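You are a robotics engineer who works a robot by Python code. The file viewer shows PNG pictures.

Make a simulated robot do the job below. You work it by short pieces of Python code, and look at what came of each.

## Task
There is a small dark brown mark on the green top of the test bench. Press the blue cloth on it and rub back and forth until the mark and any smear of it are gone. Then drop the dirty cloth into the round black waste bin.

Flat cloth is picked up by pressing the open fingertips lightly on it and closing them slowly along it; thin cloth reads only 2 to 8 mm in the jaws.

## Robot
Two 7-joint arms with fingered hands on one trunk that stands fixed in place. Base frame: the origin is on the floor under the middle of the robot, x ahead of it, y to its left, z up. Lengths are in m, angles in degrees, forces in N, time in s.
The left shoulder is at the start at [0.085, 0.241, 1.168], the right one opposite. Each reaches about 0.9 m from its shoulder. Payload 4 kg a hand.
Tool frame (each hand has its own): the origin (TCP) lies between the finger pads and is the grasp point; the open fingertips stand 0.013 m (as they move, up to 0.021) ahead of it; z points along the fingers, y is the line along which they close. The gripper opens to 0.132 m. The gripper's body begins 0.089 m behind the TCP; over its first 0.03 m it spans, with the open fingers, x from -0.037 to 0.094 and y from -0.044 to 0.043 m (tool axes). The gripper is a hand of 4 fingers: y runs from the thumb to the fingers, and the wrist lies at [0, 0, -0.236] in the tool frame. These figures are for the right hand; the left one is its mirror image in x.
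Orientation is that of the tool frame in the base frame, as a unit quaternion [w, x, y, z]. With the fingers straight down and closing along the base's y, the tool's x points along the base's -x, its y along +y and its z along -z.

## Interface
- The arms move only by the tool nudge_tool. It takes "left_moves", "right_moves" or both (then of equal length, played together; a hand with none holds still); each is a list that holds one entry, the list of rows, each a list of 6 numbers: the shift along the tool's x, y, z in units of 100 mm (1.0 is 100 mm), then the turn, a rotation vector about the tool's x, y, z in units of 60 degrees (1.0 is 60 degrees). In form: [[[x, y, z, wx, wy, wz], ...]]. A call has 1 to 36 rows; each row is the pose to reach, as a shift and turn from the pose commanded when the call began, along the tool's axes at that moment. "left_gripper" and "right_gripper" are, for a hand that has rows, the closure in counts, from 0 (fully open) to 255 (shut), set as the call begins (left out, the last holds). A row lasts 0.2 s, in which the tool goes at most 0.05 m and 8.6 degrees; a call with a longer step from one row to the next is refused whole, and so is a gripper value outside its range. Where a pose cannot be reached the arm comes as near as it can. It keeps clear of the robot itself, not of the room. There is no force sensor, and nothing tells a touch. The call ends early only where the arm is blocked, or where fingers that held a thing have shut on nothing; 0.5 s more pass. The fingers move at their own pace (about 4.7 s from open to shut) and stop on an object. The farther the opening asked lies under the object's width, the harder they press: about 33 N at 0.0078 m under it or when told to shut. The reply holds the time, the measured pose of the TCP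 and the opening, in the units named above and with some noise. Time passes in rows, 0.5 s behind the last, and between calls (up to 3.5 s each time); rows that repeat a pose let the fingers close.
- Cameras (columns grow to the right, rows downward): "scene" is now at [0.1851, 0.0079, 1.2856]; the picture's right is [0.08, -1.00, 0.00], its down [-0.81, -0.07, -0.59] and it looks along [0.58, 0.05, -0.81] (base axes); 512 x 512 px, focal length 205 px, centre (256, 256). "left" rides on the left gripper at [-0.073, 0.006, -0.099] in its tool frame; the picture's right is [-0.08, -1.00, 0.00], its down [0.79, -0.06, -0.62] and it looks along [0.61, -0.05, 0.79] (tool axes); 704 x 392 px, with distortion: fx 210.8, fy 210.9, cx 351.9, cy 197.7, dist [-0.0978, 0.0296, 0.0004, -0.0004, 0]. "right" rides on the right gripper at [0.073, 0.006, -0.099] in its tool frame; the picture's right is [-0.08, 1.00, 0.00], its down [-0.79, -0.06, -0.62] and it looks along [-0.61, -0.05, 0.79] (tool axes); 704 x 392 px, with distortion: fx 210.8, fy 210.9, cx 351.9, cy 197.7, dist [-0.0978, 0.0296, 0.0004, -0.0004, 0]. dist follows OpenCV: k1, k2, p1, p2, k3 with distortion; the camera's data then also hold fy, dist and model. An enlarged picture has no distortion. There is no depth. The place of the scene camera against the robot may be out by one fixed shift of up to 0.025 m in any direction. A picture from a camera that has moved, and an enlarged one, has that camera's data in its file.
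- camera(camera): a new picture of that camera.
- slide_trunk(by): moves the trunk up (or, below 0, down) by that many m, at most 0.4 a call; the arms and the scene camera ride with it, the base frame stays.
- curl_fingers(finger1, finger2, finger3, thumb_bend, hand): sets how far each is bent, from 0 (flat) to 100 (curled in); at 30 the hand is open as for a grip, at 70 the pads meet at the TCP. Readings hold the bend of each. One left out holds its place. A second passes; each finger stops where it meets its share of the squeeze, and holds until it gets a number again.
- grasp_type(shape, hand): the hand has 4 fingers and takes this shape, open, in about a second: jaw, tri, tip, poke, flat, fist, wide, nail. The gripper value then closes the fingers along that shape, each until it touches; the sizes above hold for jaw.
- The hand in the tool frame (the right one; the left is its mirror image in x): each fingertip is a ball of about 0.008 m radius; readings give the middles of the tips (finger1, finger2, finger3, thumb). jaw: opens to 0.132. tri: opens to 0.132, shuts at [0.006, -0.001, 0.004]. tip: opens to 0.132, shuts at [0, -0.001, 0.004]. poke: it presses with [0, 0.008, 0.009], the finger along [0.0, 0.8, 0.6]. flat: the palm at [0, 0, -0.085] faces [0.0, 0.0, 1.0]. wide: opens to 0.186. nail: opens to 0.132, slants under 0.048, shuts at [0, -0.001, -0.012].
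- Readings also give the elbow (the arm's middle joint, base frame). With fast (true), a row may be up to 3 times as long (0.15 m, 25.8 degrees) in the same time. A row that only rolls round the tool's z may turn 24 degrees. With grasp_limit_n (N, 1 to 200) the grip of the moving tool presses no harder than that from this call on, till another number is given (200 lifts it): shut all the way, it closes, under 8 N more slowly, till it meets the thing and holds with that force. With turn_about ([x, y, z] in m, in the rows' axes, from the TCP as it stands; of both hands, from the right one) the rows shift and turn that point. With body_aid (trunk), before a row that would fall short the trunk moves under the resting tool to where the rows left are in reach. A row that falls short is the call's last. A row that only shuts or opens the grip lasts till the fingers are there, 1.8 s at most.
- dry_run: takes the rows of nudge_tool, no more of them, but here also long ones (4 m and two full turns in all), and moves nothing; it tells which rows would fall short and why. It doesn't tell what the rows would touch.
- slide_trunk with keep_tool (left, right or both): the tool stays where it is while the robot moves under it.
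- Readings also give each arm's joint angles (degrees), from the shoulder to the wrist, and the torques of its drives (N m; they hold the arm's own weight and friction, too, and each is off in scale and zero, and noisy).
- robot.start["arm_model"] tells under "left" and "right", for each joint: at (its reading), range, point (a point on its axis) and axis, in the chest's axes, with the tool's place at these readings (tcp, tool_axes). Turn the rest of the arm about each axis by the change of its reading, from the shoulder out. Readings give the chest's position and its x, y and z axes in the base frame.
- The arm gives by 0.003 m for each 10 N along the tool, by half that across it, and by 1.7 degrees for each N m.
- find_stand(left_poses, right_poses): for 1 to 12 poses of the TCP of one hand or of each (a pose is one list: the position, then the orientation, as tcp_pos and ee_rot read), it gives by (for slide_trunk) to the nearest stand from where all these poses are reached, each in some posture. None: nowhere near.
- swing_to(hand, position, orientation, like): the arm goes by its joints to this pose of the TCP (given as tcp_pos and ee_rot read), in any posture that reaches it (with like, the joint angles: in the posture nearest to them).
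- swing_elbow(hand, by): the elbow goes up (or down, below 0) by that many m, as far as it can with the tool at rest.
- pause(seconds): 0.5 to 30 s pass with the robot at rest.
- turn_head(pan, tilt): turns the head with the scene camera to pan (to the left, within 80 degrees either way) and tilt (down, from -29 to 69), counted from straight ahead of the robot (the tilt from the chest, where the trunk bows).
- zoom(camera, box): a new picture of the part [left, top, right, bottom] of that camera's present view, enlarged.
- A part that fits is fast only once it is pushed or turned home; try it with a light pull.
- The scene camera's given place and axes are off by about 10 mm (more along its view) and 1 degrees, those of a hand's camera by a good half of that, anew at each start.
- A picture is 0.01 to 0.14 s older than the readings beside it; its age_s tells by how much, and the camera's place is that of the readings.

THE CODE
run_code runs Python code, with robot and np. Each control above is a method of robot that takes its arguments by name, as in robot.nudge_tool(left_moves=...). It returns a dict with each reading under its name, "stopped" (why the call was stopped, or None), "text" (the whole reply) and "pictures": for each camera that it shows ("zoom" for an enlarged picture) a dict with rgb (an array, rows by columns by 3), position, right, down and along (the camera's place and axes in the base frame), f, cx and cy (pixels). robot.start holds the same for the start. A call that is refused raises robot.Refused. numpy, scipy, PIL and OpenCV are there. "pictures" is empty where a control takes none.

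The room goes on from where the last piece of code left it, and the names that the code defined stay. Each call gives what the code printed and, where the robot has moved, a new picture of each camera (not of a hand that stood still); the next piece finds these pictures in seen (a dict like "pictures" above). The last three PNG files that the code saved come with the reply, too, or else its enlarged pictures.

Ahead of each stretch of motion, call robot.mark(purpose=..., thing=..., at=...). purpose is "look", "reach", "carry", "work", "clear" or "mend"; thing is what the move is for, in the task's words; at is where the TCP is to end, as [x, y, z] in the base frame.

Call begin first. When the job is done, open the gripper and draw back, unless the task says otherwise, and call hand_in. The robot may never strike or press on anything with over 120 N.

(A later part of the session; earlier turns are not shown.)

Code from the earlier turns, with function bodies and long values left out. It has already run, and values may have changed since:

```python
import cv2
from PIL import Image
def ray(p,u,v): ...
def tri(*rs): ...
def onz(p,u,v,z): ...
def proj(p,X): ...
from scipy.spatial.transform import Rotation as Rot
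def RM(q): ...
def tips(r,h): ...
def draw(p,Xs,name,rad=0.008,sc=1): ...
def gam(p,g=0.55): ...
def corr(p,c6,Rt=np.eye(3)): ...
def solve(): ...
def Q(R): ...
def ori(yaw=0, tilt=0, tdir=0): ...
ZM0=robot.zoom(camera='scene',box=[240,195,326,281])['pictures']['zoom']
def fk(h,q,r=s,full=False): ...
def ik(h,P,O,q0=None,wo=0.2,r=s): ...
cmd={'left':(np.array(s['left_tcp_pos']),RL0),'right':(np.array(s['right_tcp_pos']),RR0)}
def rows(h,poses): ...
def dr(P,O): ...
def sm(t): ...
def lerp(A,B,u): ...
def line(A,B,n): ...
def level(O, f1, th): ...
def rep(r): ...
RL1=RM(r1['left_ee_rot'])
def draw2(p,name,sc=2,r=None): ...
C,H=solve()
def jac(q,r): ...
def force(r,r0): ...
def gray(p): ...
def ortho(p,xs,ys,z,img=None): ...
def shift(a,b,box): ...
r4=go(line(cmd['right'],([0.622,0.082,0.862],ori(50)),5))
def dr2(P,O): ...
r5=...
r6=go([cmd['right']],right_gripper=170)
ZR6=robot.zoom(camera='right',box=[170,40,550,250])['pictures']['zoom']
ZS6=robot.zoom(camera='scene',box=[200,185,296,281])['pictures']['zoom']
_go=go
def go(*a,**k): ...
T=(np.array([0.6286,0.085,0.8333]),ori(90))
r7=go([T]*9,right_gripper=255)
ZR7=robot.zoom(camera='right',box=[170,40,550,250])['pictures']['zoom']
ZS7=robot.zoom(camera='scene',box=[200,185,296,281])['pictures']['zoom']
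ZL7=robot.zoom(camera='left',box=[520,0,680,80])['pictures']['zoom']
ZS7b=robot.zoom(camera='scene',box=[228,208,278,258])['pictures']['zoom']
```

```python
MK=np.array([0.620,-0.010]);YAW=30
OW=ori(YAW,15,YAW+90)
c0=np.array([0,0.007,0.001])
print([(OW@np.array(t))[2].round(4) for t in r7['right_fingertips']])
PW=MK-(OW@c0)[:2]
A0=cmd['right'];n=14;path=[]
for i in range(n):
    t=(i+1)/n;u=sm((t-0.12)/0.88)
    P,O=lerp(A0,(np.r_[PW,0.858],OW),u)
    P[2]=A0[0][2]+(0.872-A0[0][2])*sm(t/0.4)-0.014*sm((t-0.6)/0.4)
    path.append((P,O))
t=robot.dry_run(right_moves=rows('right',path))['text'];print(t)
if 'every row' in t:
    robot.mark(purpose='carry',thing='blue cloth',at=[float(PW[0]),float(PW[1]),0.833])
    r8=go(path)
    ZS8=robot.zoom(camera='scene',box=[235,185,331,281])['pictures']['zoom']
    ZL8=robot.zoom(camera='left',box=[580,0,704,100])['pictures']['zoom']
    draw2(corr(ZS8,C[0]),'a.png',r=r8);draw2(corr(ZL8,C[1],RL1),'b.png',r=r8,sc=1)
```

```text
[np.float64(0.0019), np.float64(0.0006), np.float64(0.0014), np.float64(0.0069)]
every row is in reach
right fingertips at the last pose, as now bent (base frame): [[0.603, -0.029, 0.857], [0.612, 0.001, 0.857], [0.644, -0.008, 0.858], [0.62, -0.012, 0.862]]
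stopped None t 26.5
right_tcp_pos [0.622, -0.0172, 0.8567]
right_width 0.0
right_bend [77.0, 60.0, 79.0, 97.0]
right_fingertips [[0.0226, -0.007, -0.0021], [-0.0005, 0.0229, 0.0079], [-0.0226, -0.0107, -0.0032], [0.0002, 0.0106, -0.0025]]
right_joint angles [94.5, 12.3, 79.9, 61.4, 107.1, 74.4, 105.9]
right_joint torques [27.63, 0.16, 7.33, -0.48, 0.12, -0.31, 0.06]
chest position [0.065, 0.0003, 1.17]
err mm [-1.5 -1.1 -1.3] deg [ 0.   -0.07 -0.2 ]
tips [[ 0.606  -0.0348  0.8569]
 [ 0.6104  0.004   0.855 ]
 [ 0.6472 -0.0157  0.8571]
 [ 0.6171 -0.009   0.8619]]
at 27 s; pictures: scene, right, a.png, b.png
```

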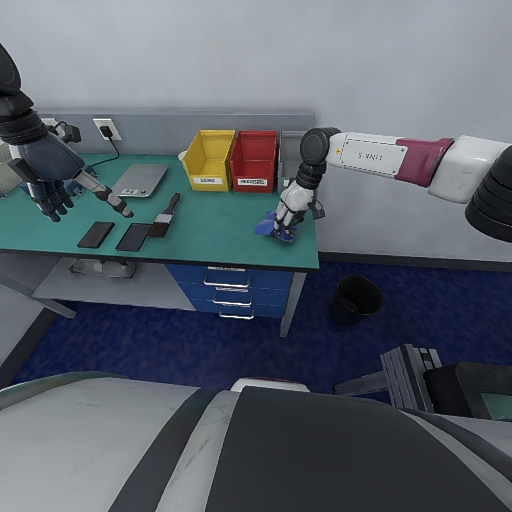

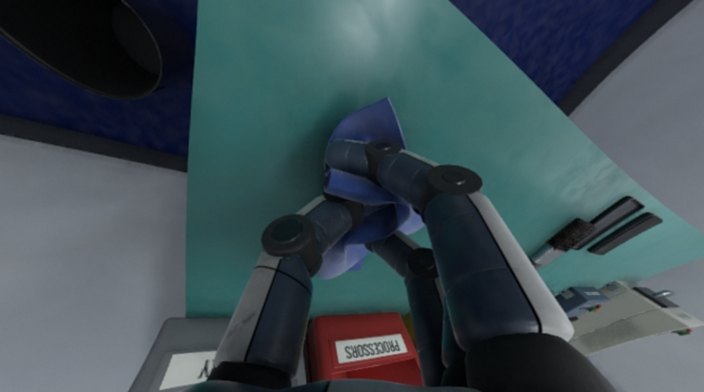

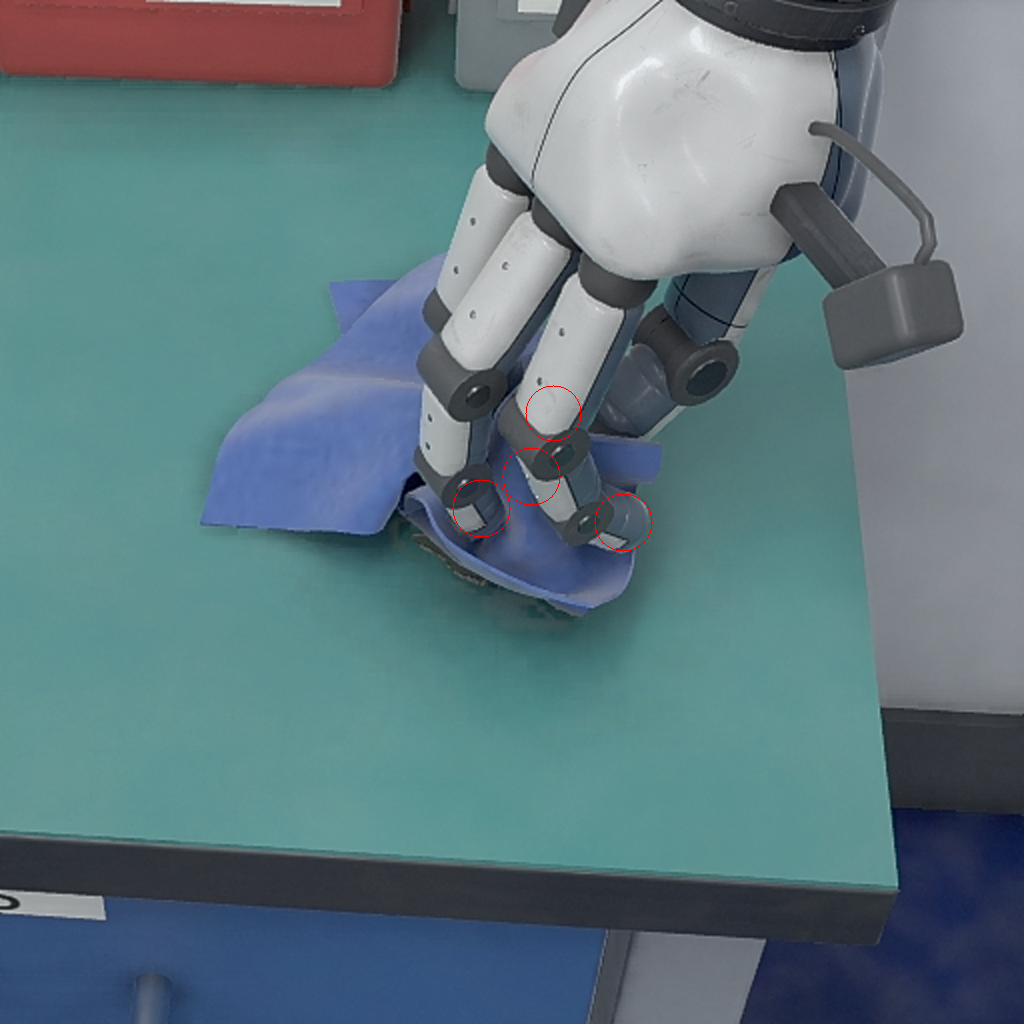

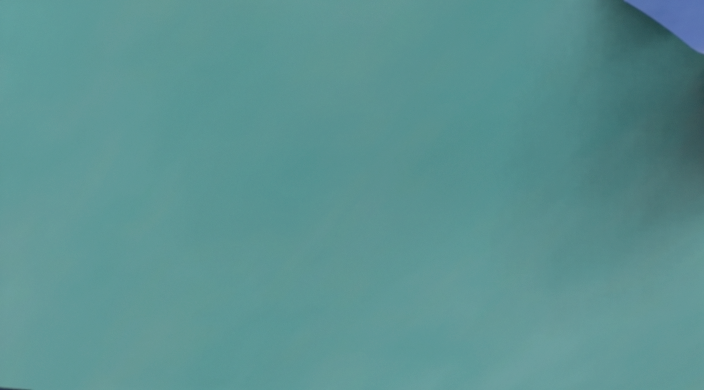

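```python
ev=np.array([-np.sin(np.radians(YAW)),np.cos(np.radians(YAW))]);eu=np.array([ev[1],-ev[0]])
PW=np.array([0.622,-0.013]);ZW=0.8295
path=line(cmd['right'],(np.r_[PW,ZW],OW),4)
N=30
for i in range(1,N+1):
    a=-0.035*np.sin(2*np.pi*i/10);b=0.010*np.sin(2*np.pi*i/N)
    path.append((np.r_[PW+a*ev+b*eu,ZW],OW))
t=robot.dry_run(right_moves=rows('right',path))['text'];print(t)
if 'every row' in t:
    robot.mark(purpose='work',thing='dark brown mark',at=[0.622,-0.013,0.83])
    r9=go(path);print(force(r9,r8))
    ZS9=robot.zoom(camera='scene',box=[235,185,331,281])['pictures']['zoom']
    draw2(corr(ZS9,C[0]),'a.png',r=r9)
```

```text
every row is in reach
right fingertips at the last pose, as now bent (base frame): [[0.605, -0.031, 0.828], [0.609, 0.008, 0.826], [0.646, -0.011, 0.828], [0.616, -0.004, 0.833]]
stopped None t 33.8
right_tcp_pos [0.6208, -0.0105, 0.8304]
right_width 0.0
right_bend [78.0, 59.0, 79.0, 100.0]
right_fingertips [[0.0235, -0.0083, -0.0019], [0.001, 0.0236, 0.0089], [-0.0229, -0.0109, -0.0026], [0.0002, 0.0129, -0.0038]]
right_joint angles [92.7, 11.0, 78.0, 59.6, 107.6, 71.8, 104.7]
right_joint torques [25.37, 2.23, 4.61, -1.84, -0.63, -0.07, 0.06]
chest position [0.0646, 0.0012, 1.1693]
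err mm [-1.2  2.5  0.9] deg [ 0.43  0.15 -0.06]
tips [[ 6.047e-01 -2.960e-02  8.300e-01]
 [ 6.074e-01  1.080e-02  8.281e-01]
 [ 6.462e-01 -8.800e-03  8.300e-01]
 [ 6.149e-01 -7.000e-04  8.375e-01]]
[-1.3  2.5  5.3]
at 34 s; pictures: scene, right, a.png
```

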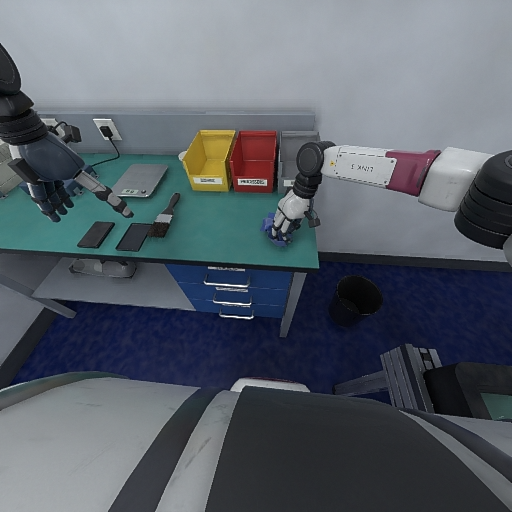

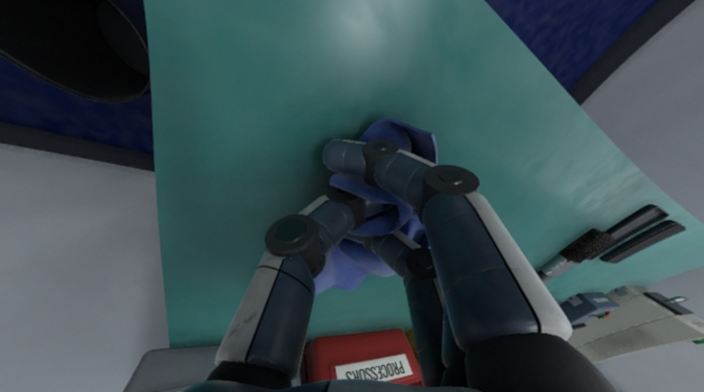

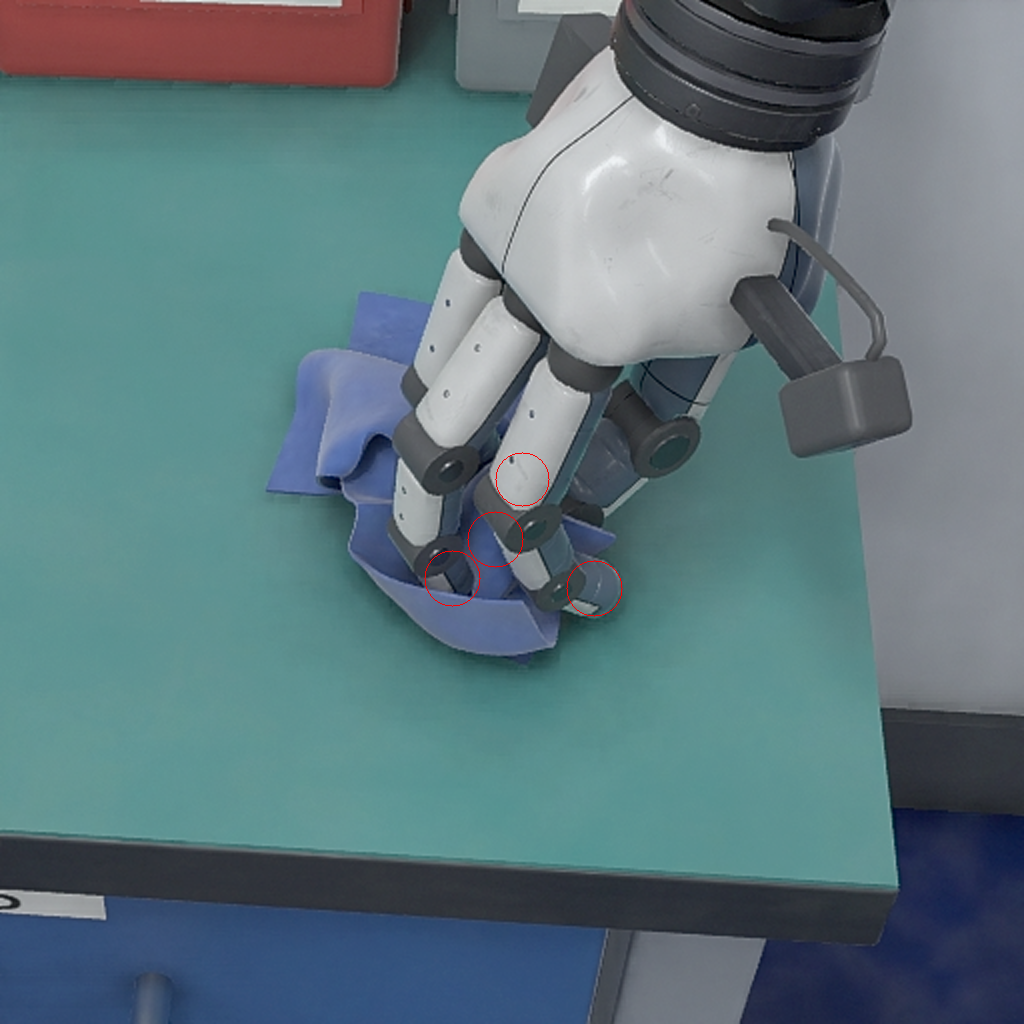

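```python
Zm=corr(ZM0,C[0]);im=ZM0['rgb'].astype(int)
mask=((im[...,1]<70)&(im[...,2]<55)).astype(np.uint8);mask[:200]=0;mask[310:]=0
cn=max(cv2.findContours(mask,cv2.RETR_EXTERNAL,cv2.CHAIN_APPROX_NONE)[0],key=len)[::5,0]
OUT=np.array([onz(Zm,u,v,H) for u,v in cn])
def drawm(p,name,sc=2,g=0.6):
    im=cv2.resize(gam(p,g)['rgb'],None,fx=sc,fy=sc,interpolation=cv2.INTER_CUBIC)
    for X in OUT:
        u=proj(p,X);cv2.circle(im,(int(u[0]*sc),int(u[1]*sc)),1,(255,0,0),-1)
    Image.fromarray(im).save(name)
ZS9b=robot.zoom(camera='scene',box=[258,212,310,264])['pictures']['zoom']
ZR9=robot.zoom(camera='right',box=[250,100,470,270])['pictures']['zoom']
drawm(corr(ZS9b,C[0]),'a.png');drawm(corr(ZR9,C[2],RM(r9['right_ee_rot'])),'b.png')
```

```text
at 34 s; pictures: a.png, b.png
```

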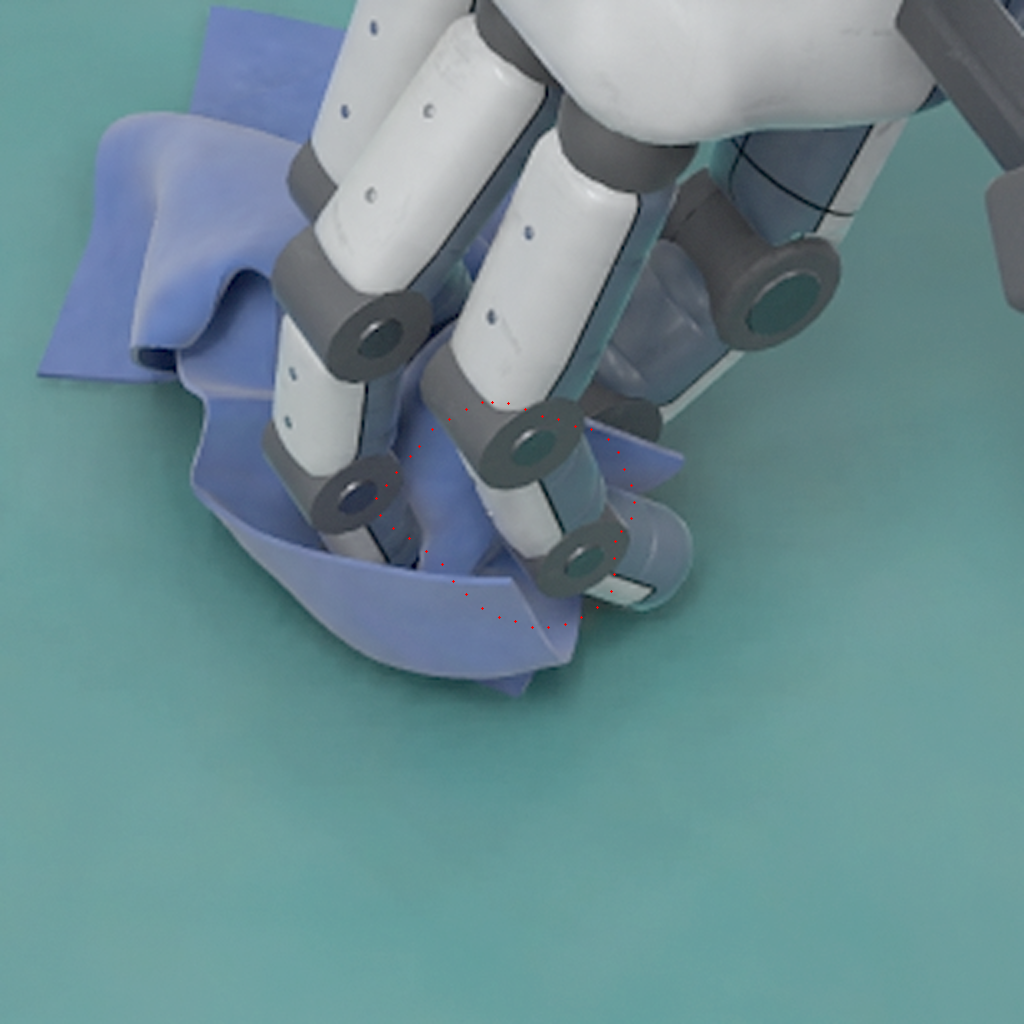

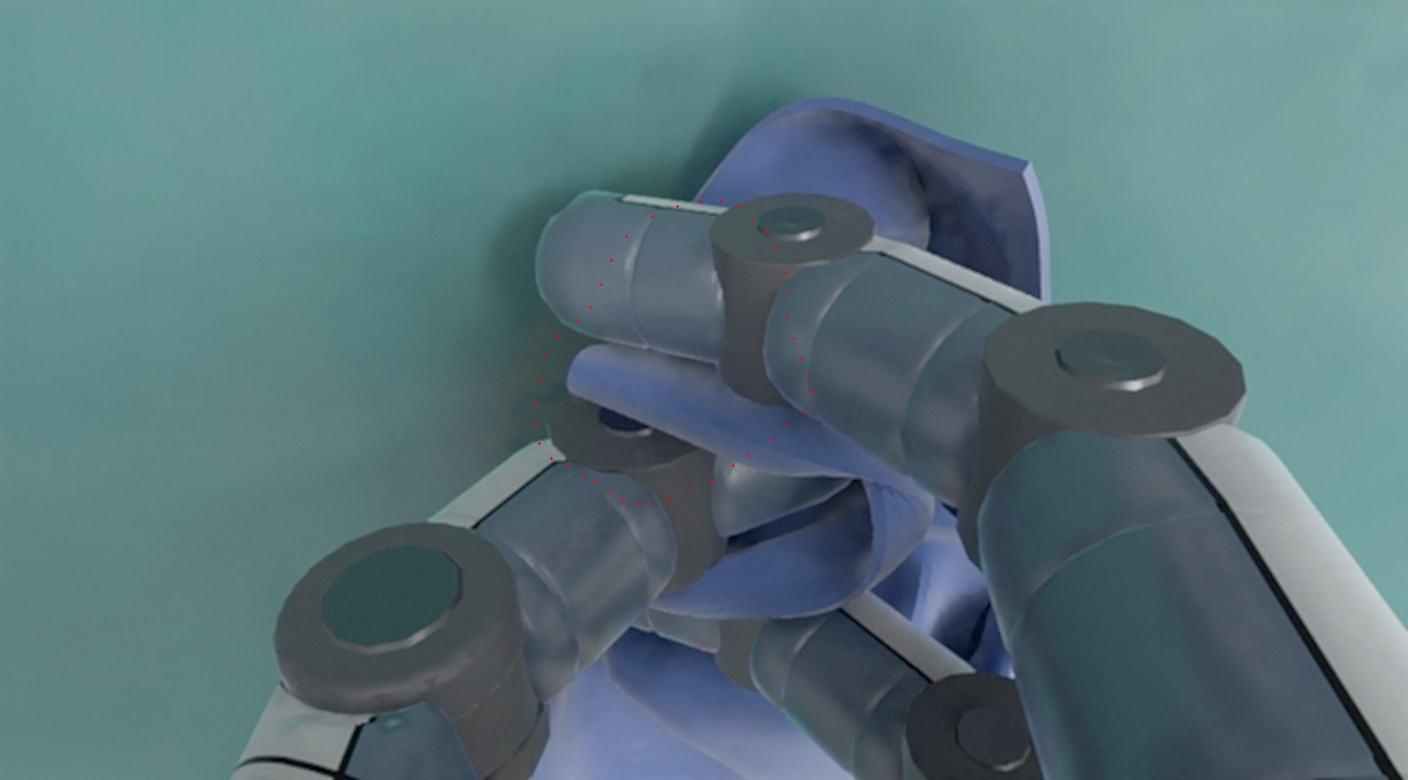

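```python
OW2=OW@Rot.from_euler('y',4,degrees=True).as_matrix()
print([(OW2@np.array(t))[2].round(4) for t in r9['right_fingertips']])
ZW=0.8295
P1=PW-0.052*ev+0.012*eu;P2=PW+0.055*ev+0.02*eu
path=line(cmd['right'],(np.r_[P1,ZW],OW2),4)+line((np.r_[P1,ZW],OW2),(np.r_[P2,ZW],OW2),7)
t=robot.dry_run(right_moves=rows('right',path))['text'];print(t)
assert (OW2@np.array([1,0,0]))[2]>0
if 'every row' in t:
    r10=go(path);print(force(r10,r8))
    ZS10=robot.zoom(camera='scene',box=[240,195,326,281])['pictures']['zoom']
    ZR10=robot.zoom(camera='right',box=[130,40,450,260])['pictures']['zoom']
    drawm(corr(ZS10,C[0]),'a.png');drawm(corr(ZR10,C[2],RM(r10['right_ee_rot'])),'b.png')
```

```text
[np.float64(0.0013), np.float64(-0.0024), np.float64(-0.0019), np.float64(0.007)]
every row is in reach
right fingertips at the last pose, as now bent (base frame): [[0.595, 0.026, 0.829], [0.597, 0.066, 0.826], [0.636, 0.047, 0.827], [0.605, 0.055, 0.835]]
stopped None t 36.2
right_tcp_pos [0.6123, 0.0419, 0.8324]
right_width 0.0
right_bend [78.0, 59.0, 82.0, 99.0]
right_fingertips [[0.0235, -0.0083, -0.0019], [0.001, 0.0236, 0.0089], [-0.0229, -0.0153, -0.0066], [0.0002, 0.0129, -0.0038]]
right_joint angles [92.1, 0.2, 77.9, 48.1, 109.4, 76.6, 104.2]
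right_joint torques [22.08, -3.67, 4.99, 1.31, 0.5, -0.51, 0.08]
chest position [0.0644, -0.0004, 1.1697]
err mm [ 0.5 -2.7  2.9] deg [-0.13 -0.5  -0.28]
tips [[0.5965 0.0226 0.8336]
 [0.5985 0.0629 0.8298]
 [0.6405 0.0395 0.8335]
 [0.6066 0.0519 0.8393]]
[ 2.6 -4.  10.2]
at 36 s; pictures: scene, right, a.png, b.png
```

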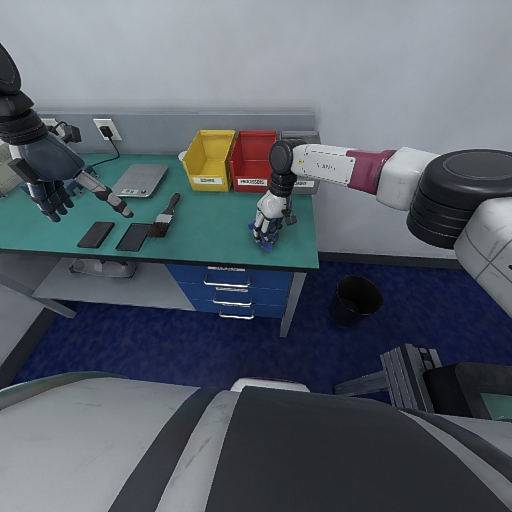

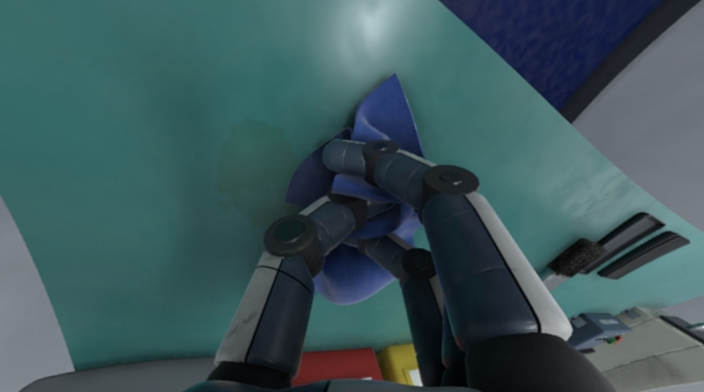

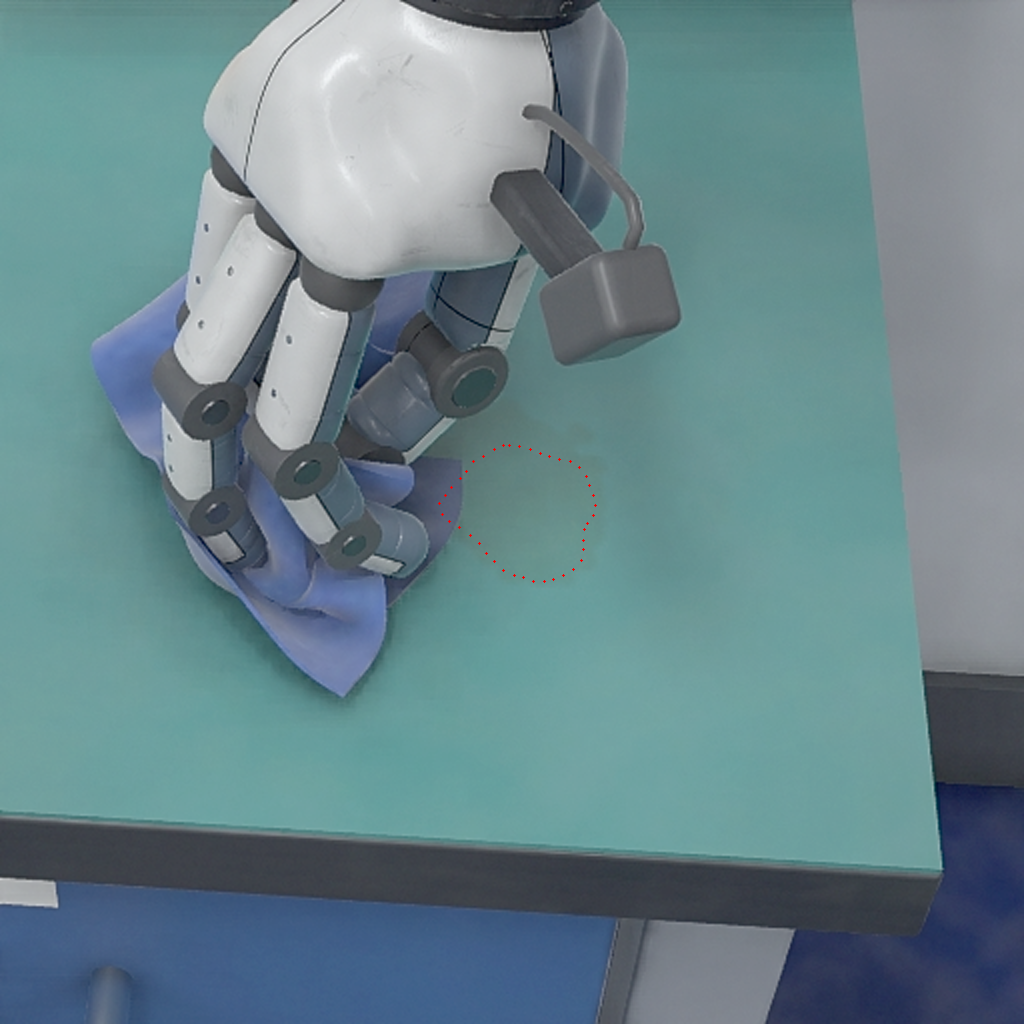

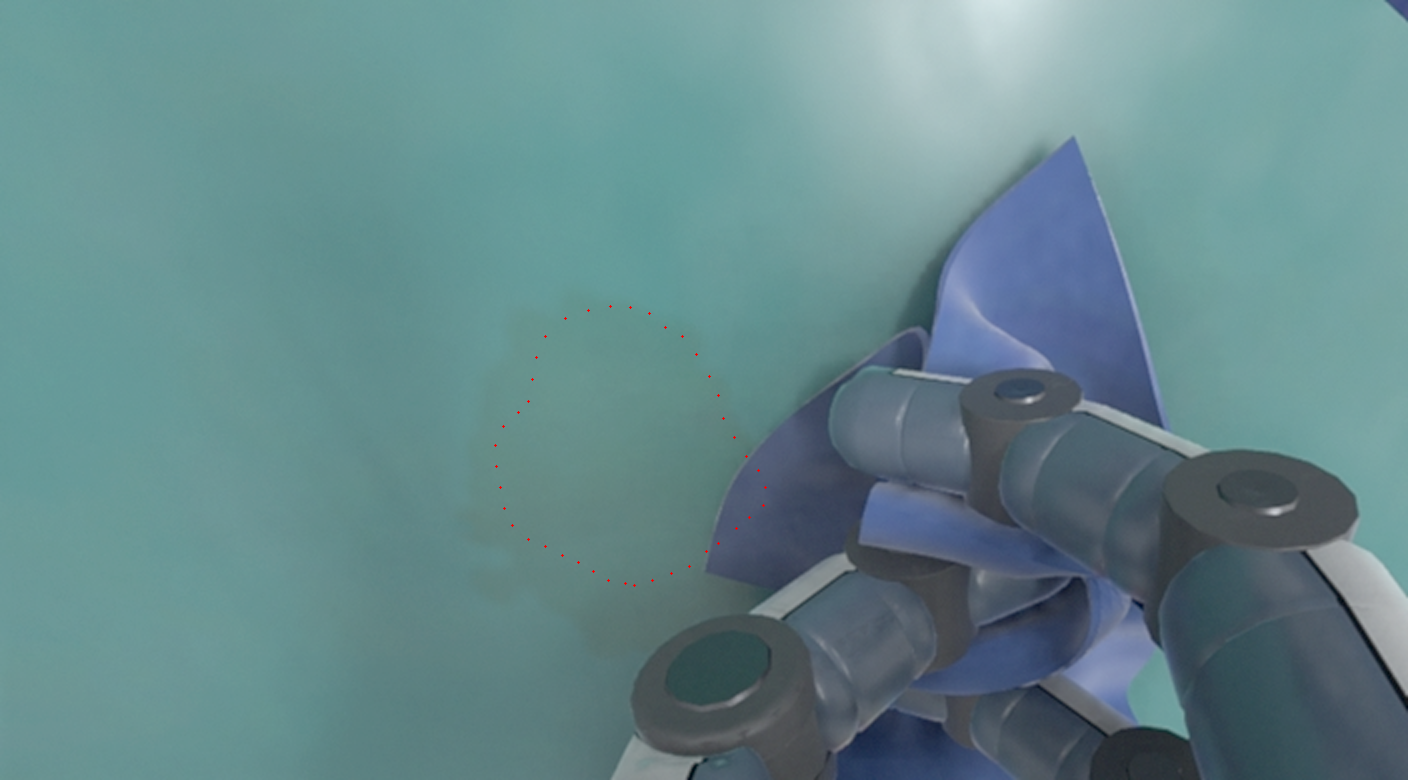

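```python
xs=np.arange(0.76,0.51,-0.0005);ys=np.arange(0.14,-0.12,-0.0005)
def avg(cam,box,n=4):
    ps=[robot.zoom(camera=cam,box=box)['pictures']['zoom'] for _ in range(n)]
    q=dict(ps[0]);q['rgb']=np.mean([p['rgb'] for p in ps],0).astype(np.float32);return q
def smap(p):
    o=ortho(p,xs,ys,H).astype(np.float32);b=cv2.GaussianBlur(o,(0,0),1.5)
    r=(b[...,2]+1)/(b[...,1]+1);m=np.median(r[(r<0.99)&(r>0.7)])
    v=np.clip(128+(r-m)*1500,0,255).astype(np.uint8);v=np.dstack([v]*3)
    for x in np.arange(0.55,0.76,0.05):
        for y in np.arange(-0.1,0.14,0.05): cv2.circle(v,(int((0.14-y)/0.0005),int((0.76-x)/0.0005)),2,(255,0,0) if abs(y)>1e-6 or abs(x-0.6)>1e-6 else (0,255,0),-1)
    return v
a=avg('scene',[236,190,326,280]);b=avg('right',[130,40,450,300])
Image.fromarray(np.hstack([smap(corr(ZM0,C[0])),smap(corr(a,C[0])),smap(corr(b,C[2],RM(r10['right_ee_rot'])))])).save('a.png')
```

```text
at 36 s; pictures: a.png
```

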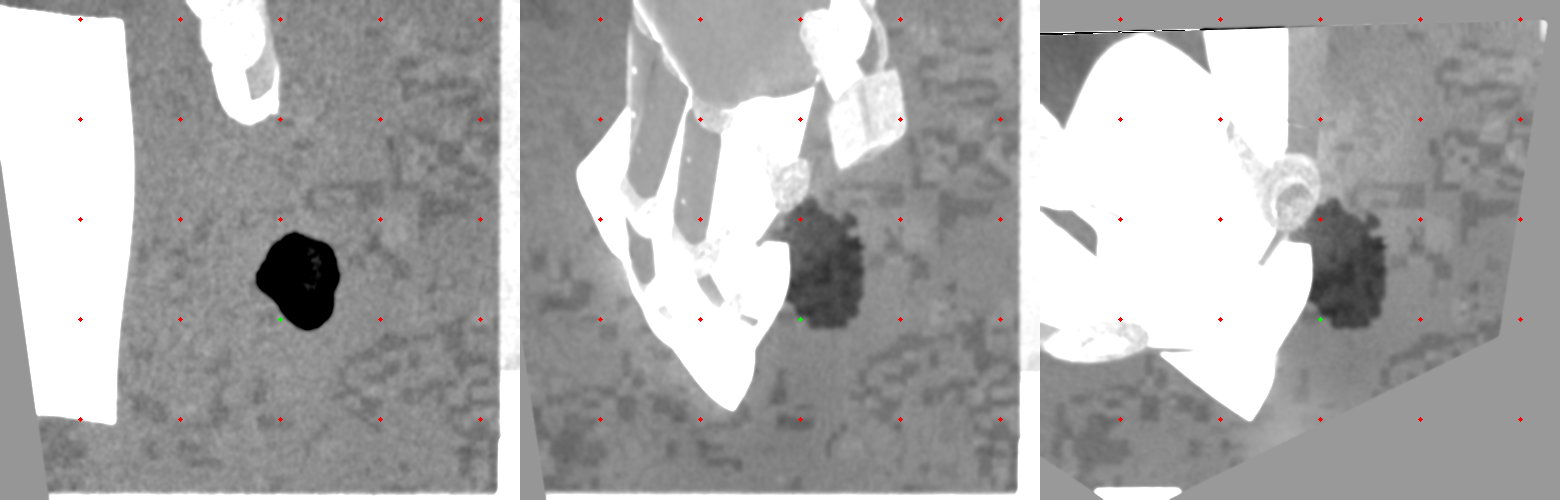

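```python
def strokes(ptsl,n=6,z=None,O=None):
    z=ZW if z is None else z;O=OW2 if O is None else O
    path=[];A=cmd['right']
    for p in ptsl:
        B=(np.r_[p,z],O);path+=line(A,B,n);A=B
    return path
def look(r,box=[236,190,326,280]):
    a=avg('scene',box);b=avg('right',[130,20,520,300])
    a=corr(a,C[0]);b=corr(b,C[2],RM(r['right_ee_rot']))
    Image.fromarray(np.hstack([smap(corr(ZM0,C[0])),smap(a),smap(b)])).save('a.png')
    a8=dict(a);a8['rgb']=a['rgb'].astype(np.uint8);drawm(a8,'b.png')
    return a,b
path=strokes([(0.612,-0.060),(0.624,0.018),(0.636,-0.060),(0.648,0.018),(0.660,-0.058),(0.664,0.035)])
t=robot.dry_run(right_moves=rows('right',path))['text'];print(t)
if 'every row' in t:
    robot.mark(purpose='work',thing='smear of the mark',at=[0.664,0.035,0.83])
    r11=go(path);print(force(r11,r8));a11,b11=look(r11)
```

```text
right hand would fall short: row 34, 35, 36 (row 34: the arm is stretched; short by 0.006 m and 0.0 degrees; the last pose is in reach with the trunk moved by -0.1 m; with body_aid the robot looks for a place from which the rows are in reach)
right fingertips at the last pose, as now bent (base frame): [[0.647, 0.016, 0.83], [0.65, 0.057, 0.826], [0.691, 0.032, 0.828], [0.657, 0.045, 0.835]]
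at 36 s; pictures: scene
```

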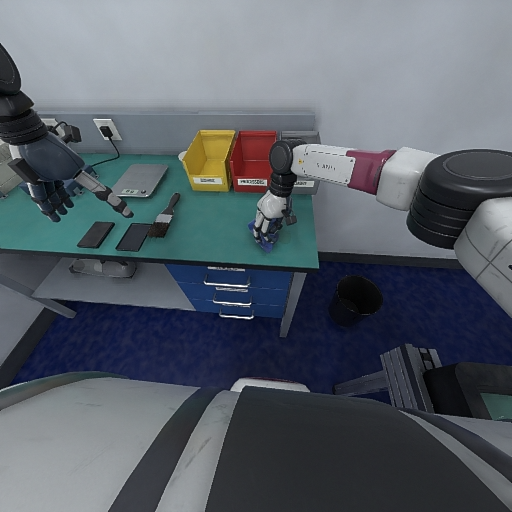

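```python
Rz=lambda d:Rot.from_euler('z',d,degrees=True).as_matrix()
OW3=Rz(-25)@OW2
path=strokes([(0.608,-0.060),(0.616,0.016),(0.628,-0.060),(0.638,0.016),(0.650,-0.060),(0.648,0.045)])
path=[(P,Rz(-25*sm((i+1)/12))@OW2) for i,(P,O) in enumerate(path)]
t=robot.dry_run(right_moves=rows('right',path))['text'];print(t)
print(ik('right',*path[-1],q0=r10['right_joint angles']))
if 'every row' in t:
    robot.mark(purpose='work',thing='smear of the mark',at=[0.648,0.045,0.83])
    r11=go(path);print(force(r11,r8));a11,b11=look(r11)
```

```text
every row is in reach
right fingertips at the last pose, as now bent (base frame): [[0.625, 0.034, 0.83], [0.644, 0.07, 0.826], [0.672, 0.03, 0.828], [0.646, 0.056, 0.835]]
(array([ 92.,  -1.,  77.,  43., 110.,  71., 124.]), np.float64(0.0), array([ 0.,  0., -0.]))
stopped None t 44.0
right_tcp_pos [0.6479, 0.0431, 0.8311]
right_width 0.0
right_bend [78.0, 59.0, 80.0, 99.0]
right_fingertips [[0.0235, -0.0083, -0.0019], [0.001, 0.0236, 0.0089], [-0.0226, -0.0134, -0.004], [0.0002, 0.0129, -0.0038]]
right_joint angles [91.8, -0.2, 77.7, 43.7, 109.8, 71.3, 124.4]
right_joint torques [24.98, -2.87, 5.39, 0.38, 0.35, -0.59, 0.05]
chest position [0.0643, -0.0005, 1.1697]
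err mm [-0.1 -1.9  1.6] deg [ 0.14 -0.24 -0.13]
tips [[0.6254 0.0322 0.8322]
 [0.6442 0.068  0.8287]
 [0.6718 0.0315 0.83  ]
 [0.647  0.0545 0.8381]]
[ 0.3 -3.3  6.4]
at 44 s; pictures: scene, right, a.png, b.png
```

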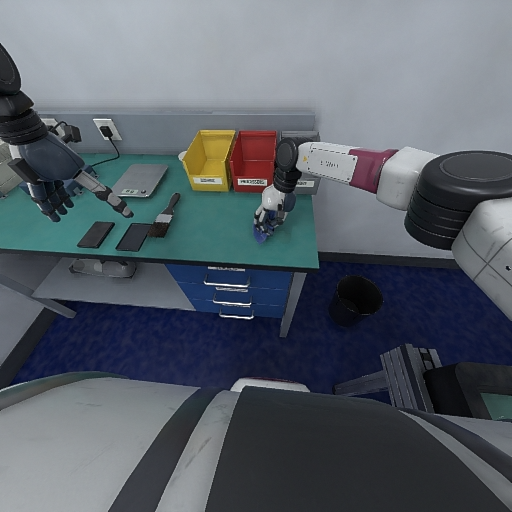

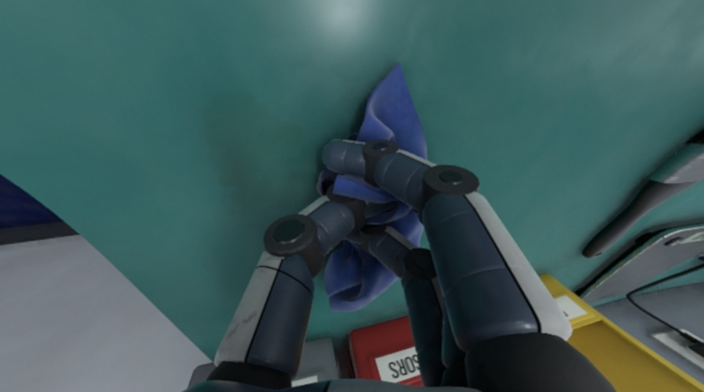

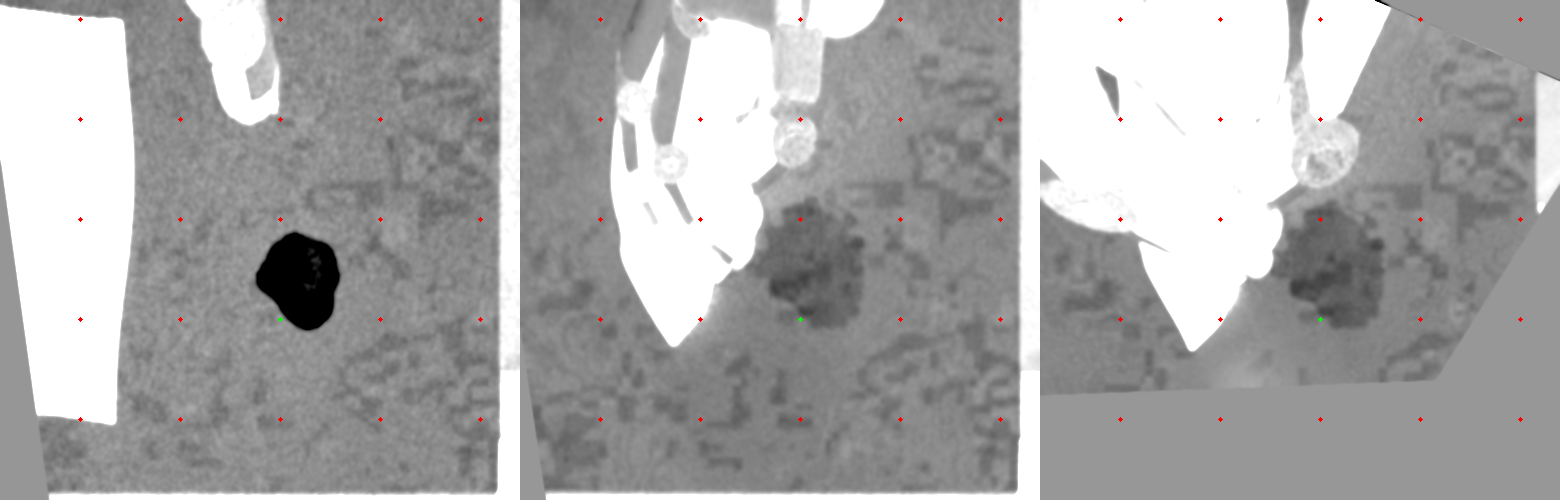

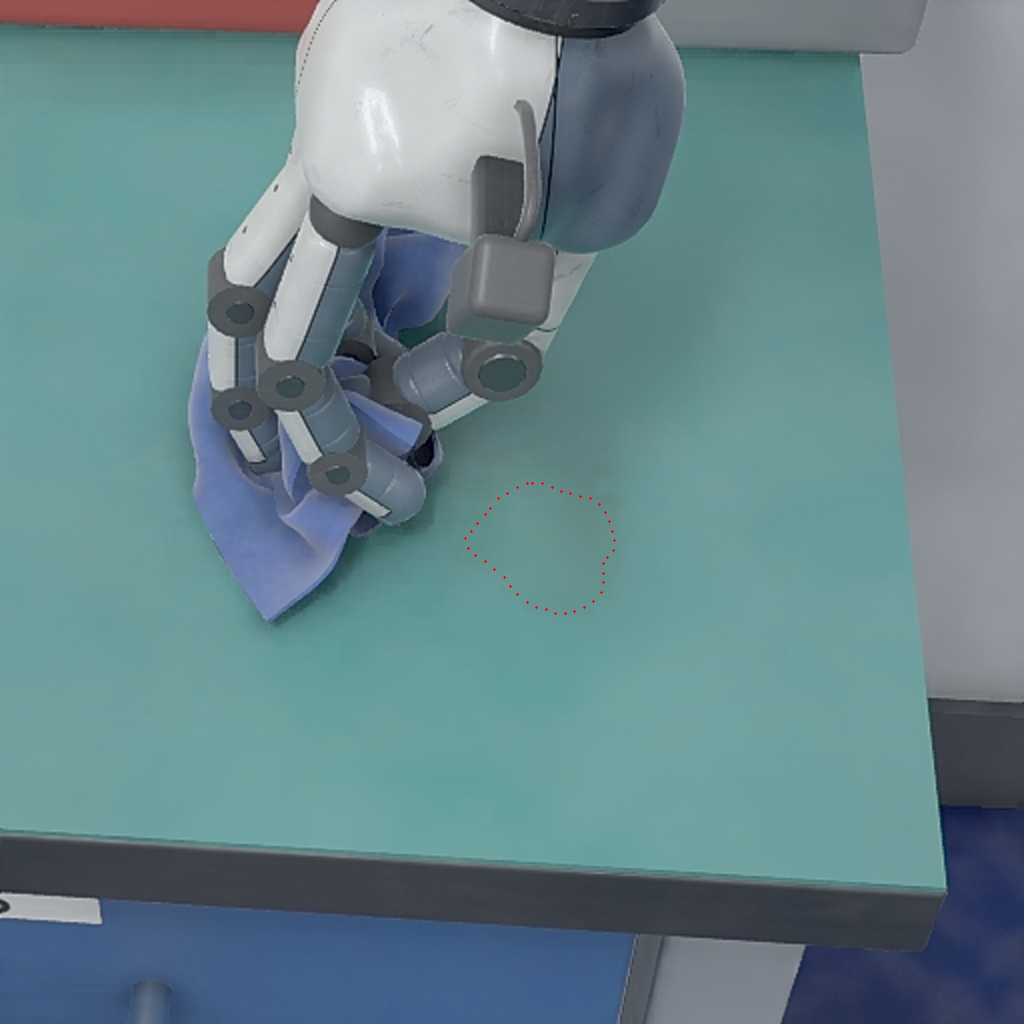

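```python
XX,YY=np.meshgrid(xs,ys,indexing='ij')
def film(p):
    o=ortho(p,xs,ys,H).astype(np.float32);r=(o[...,2]+1)/(o[...,1]+1)
    m=np.hypot(XX-0.620,YY+0.012)<0.016;bg=(abs(XX-0.612)<0.012)&(abs(YY+0.046)<0.008)
    return round(float(r[bg].mean()-r[m].mean()),4)
print('before',film(corr(a,C[0])),film(a11))
ZW=0.828
p1=strokes([(0.636,-0.062),(0.628,0.014),(0.620,-0.062),(0.612,0.014),(0.604,-0.062),(0.606,0.014)],O=OW3)
assert 'every row' in robot.dry_run(right_moves=rows('right',p1))['text']
r12=go(p1);print(force(r12,r8))
if not r12['stopped']:
    p2=strokes([(0.614,-0.062),(0.622,0.014),(0.630,-0.062),(0.640,0.014),(0.650,-0.062),(0.646,0.045)],O=OW3)
    r13=go(p2);print(force(r13,r8));a13,b13=look(r13);print(film(a13))
```

```text
before 0.0491 0.0276
stopped None t 51.6
right_tcp_pos [0.6054, 0.0115, 0.8325]
right_width 0.0
right_bend [78.0, 60.0, 80.0, 98.0]
right_fingertips [[0.0235, -0.0083, -0.0019], [-0.0001, 0.0234, 0.0075], [-0.0235, -0.0118, -0.0032], [-0.0001, 0.0121, -0.0036]]
right_joint angles [93.4, 11.9, 77.1, 66.2, 105.6, 67.0, 134.7]
right_joint torques [19.91, -4.83, 5.45, 0.97, 0.42, -1.29, 0.07]
chest position [0.064, -0.0006, 1.1699]
err mm [-0.6 -2.5  4.5] deg [ 0.38 -0.22 -0.13]
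tips [[5.829e-01 6.000e-04 8.336e-01]
 [6.029e-01 3.590e-02 8.315e-01]
 [6.300e-01 1.800e-03 8.310e-01]
 [6.048e-01 2.220e-02 8.392e-01]]
[-0.2 -8.4 13.8]
stopped None t 59.1
right_tcp_pos [0.6472, 0.0402, 0.8309]
right_width 0.0
right_bend [78.0, 60.0, 80.0, 99.0]
right_fingertips [[0.0235, -0.0083, -0.0019], [0.0003, 0.023, 0.0095], [-0.023, -0.0133, -0.0025], [-0.0001, 0.0121, -0.0036]]
right_joint angles [91.0, 0.3, 79.4, 43.9, 108.0, 71.7, 124.5]
right_joint torques [19.3, -4.82, 4.7, 0.91, 0.42, -1.36, 0.03]
chest position [0.063, -0.0014, 1.1709]
err mm [ 1.2 -4.8  2.9] deg [ 0.26 -0.35 -0.15]
tips [[0.6247 0.0293 0.832 ]
 [0.6442 0.0647 0.8278]
 [0.6714 0.0291 0.8284]
 [0.6466 0.0509 0.8375]]
[-1.2 -8.2 16. ]
0.0046
at 59 s; pictures: scene, a.png, b.png
```

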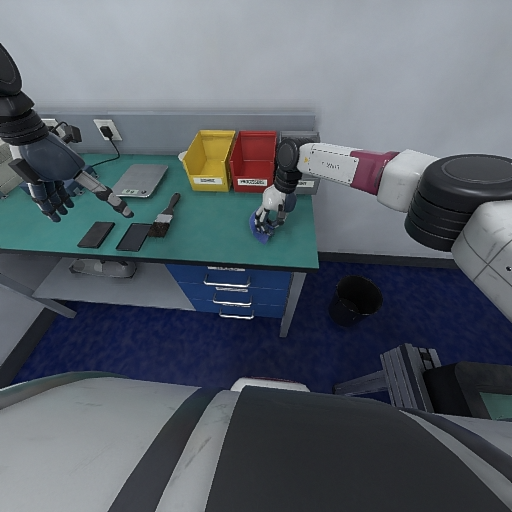

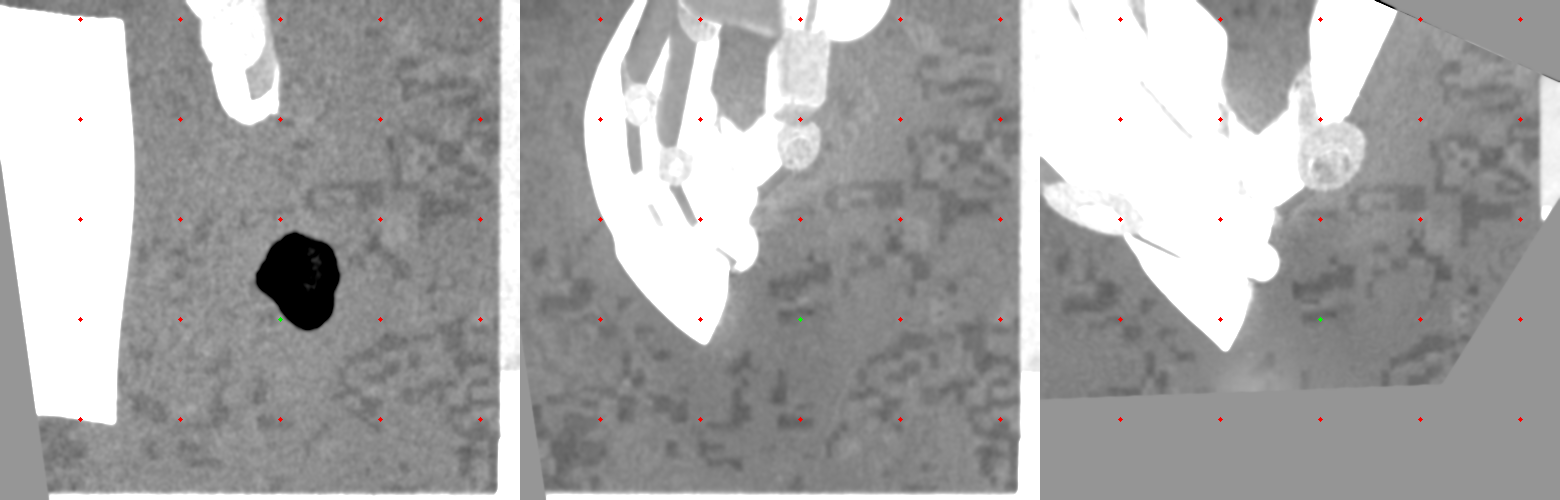

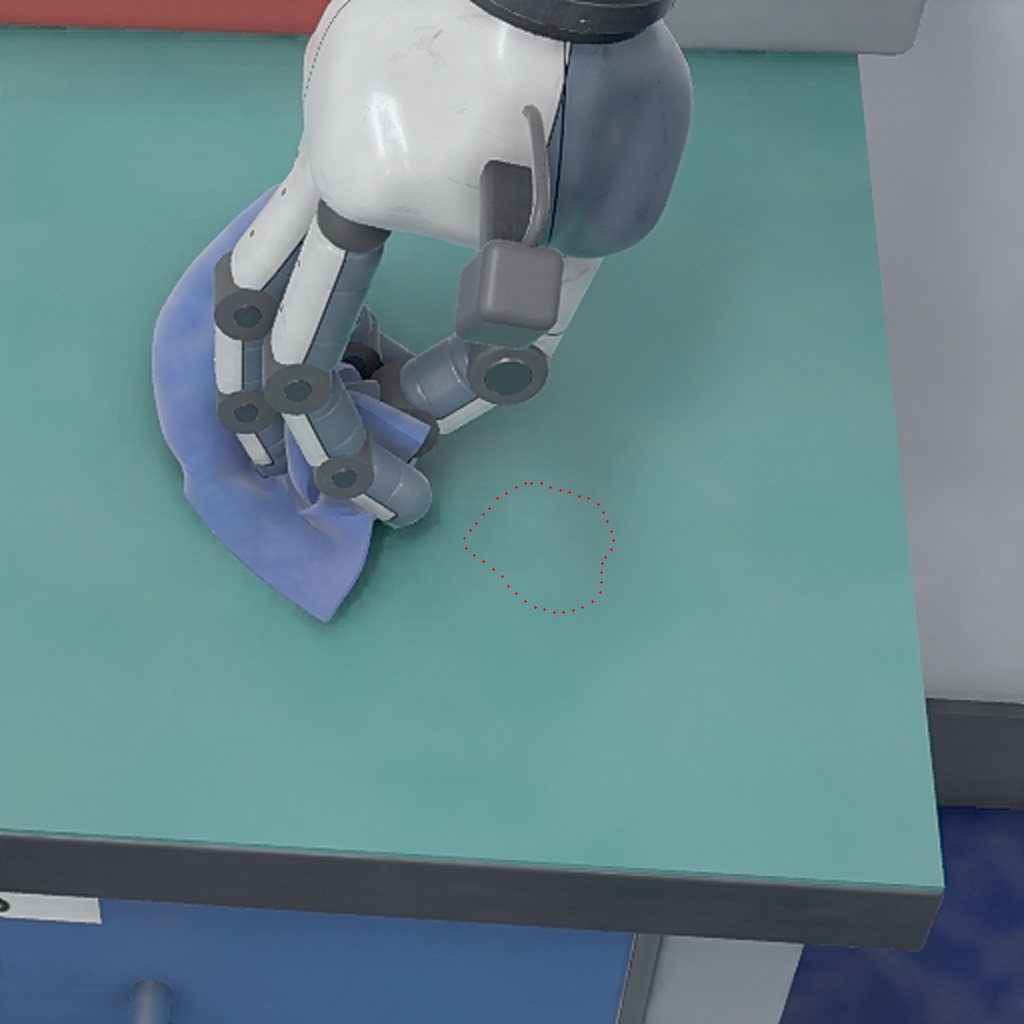

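```python
OW4=ori(5,13,95)@Rot.from_euler('y',1,degrees=True).as_matrix()
print([(OW3@np.array(t))[2].round(4) for t in r13['right_fingertips']],[(OW4@np.array(t))[2].round(4) for t in r13['right_fingertips']])
ZW=0.829
p=strokes([(0.622,-0.058),(0.616,0.012),(0.604,-0.055),(0.610,0.012),(0.620,-0.058),(0.636,0.045)],O=OW4)
assert 'every row' in robot.dry_run(right_moves=rows('right',p))['text']
robot.mark(purpose='work',thing='smear of the mark',at=[0.636,0.045,0.83])
r14=go(p);print(force(r14,r8));a14,b14=look(r14);print(film(a14))
```

```text
[np.float64(0.0013), np.float64(-0.0032), np.float64(-0.0026), np.float64(0.0066)] [np.float64(0.0004), np.float64(-0.0041), np.float64(-0.0009), np.float64(0.0062)]
stopped None t 66.7
right_tcp_pos [0.6358, 0.042, 0.8322]
right_width 0.0
right_bend [78.0, 59.0, 79.0, 100.0]
right_fingertips [[0.0235, -0.0083, -0.0019], [-0.0002, 0.0246, 0.0095], [-0.0231, -0.0125, -0.0028], [-0.0006, 0.0138, -0.006]]
right_joint angles [93.1, 3.5, 76.7, 54.6, 104.8, 67.6, 132.6]
right_joint torques [21.7, -3.99, 5.1, 0.59, 0.27, -1.52, 0.12]
chest position [0.0633, -0.0013, 1.1709]
err mm [-0.2 -3.   3.2] deg [ 0.17 -0.31  0.16]
tips [[0.6132 0.0313 0.8324]
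 [0.6335 0.068  0.8285]
 [0.66   0.0314 0.8318]
 [0.6354 0.0541 0.8412]]
[-2.5 -7.5 13.1]
-0.0004
at 67 s; pictures: scene, right, a.png, b.png
```

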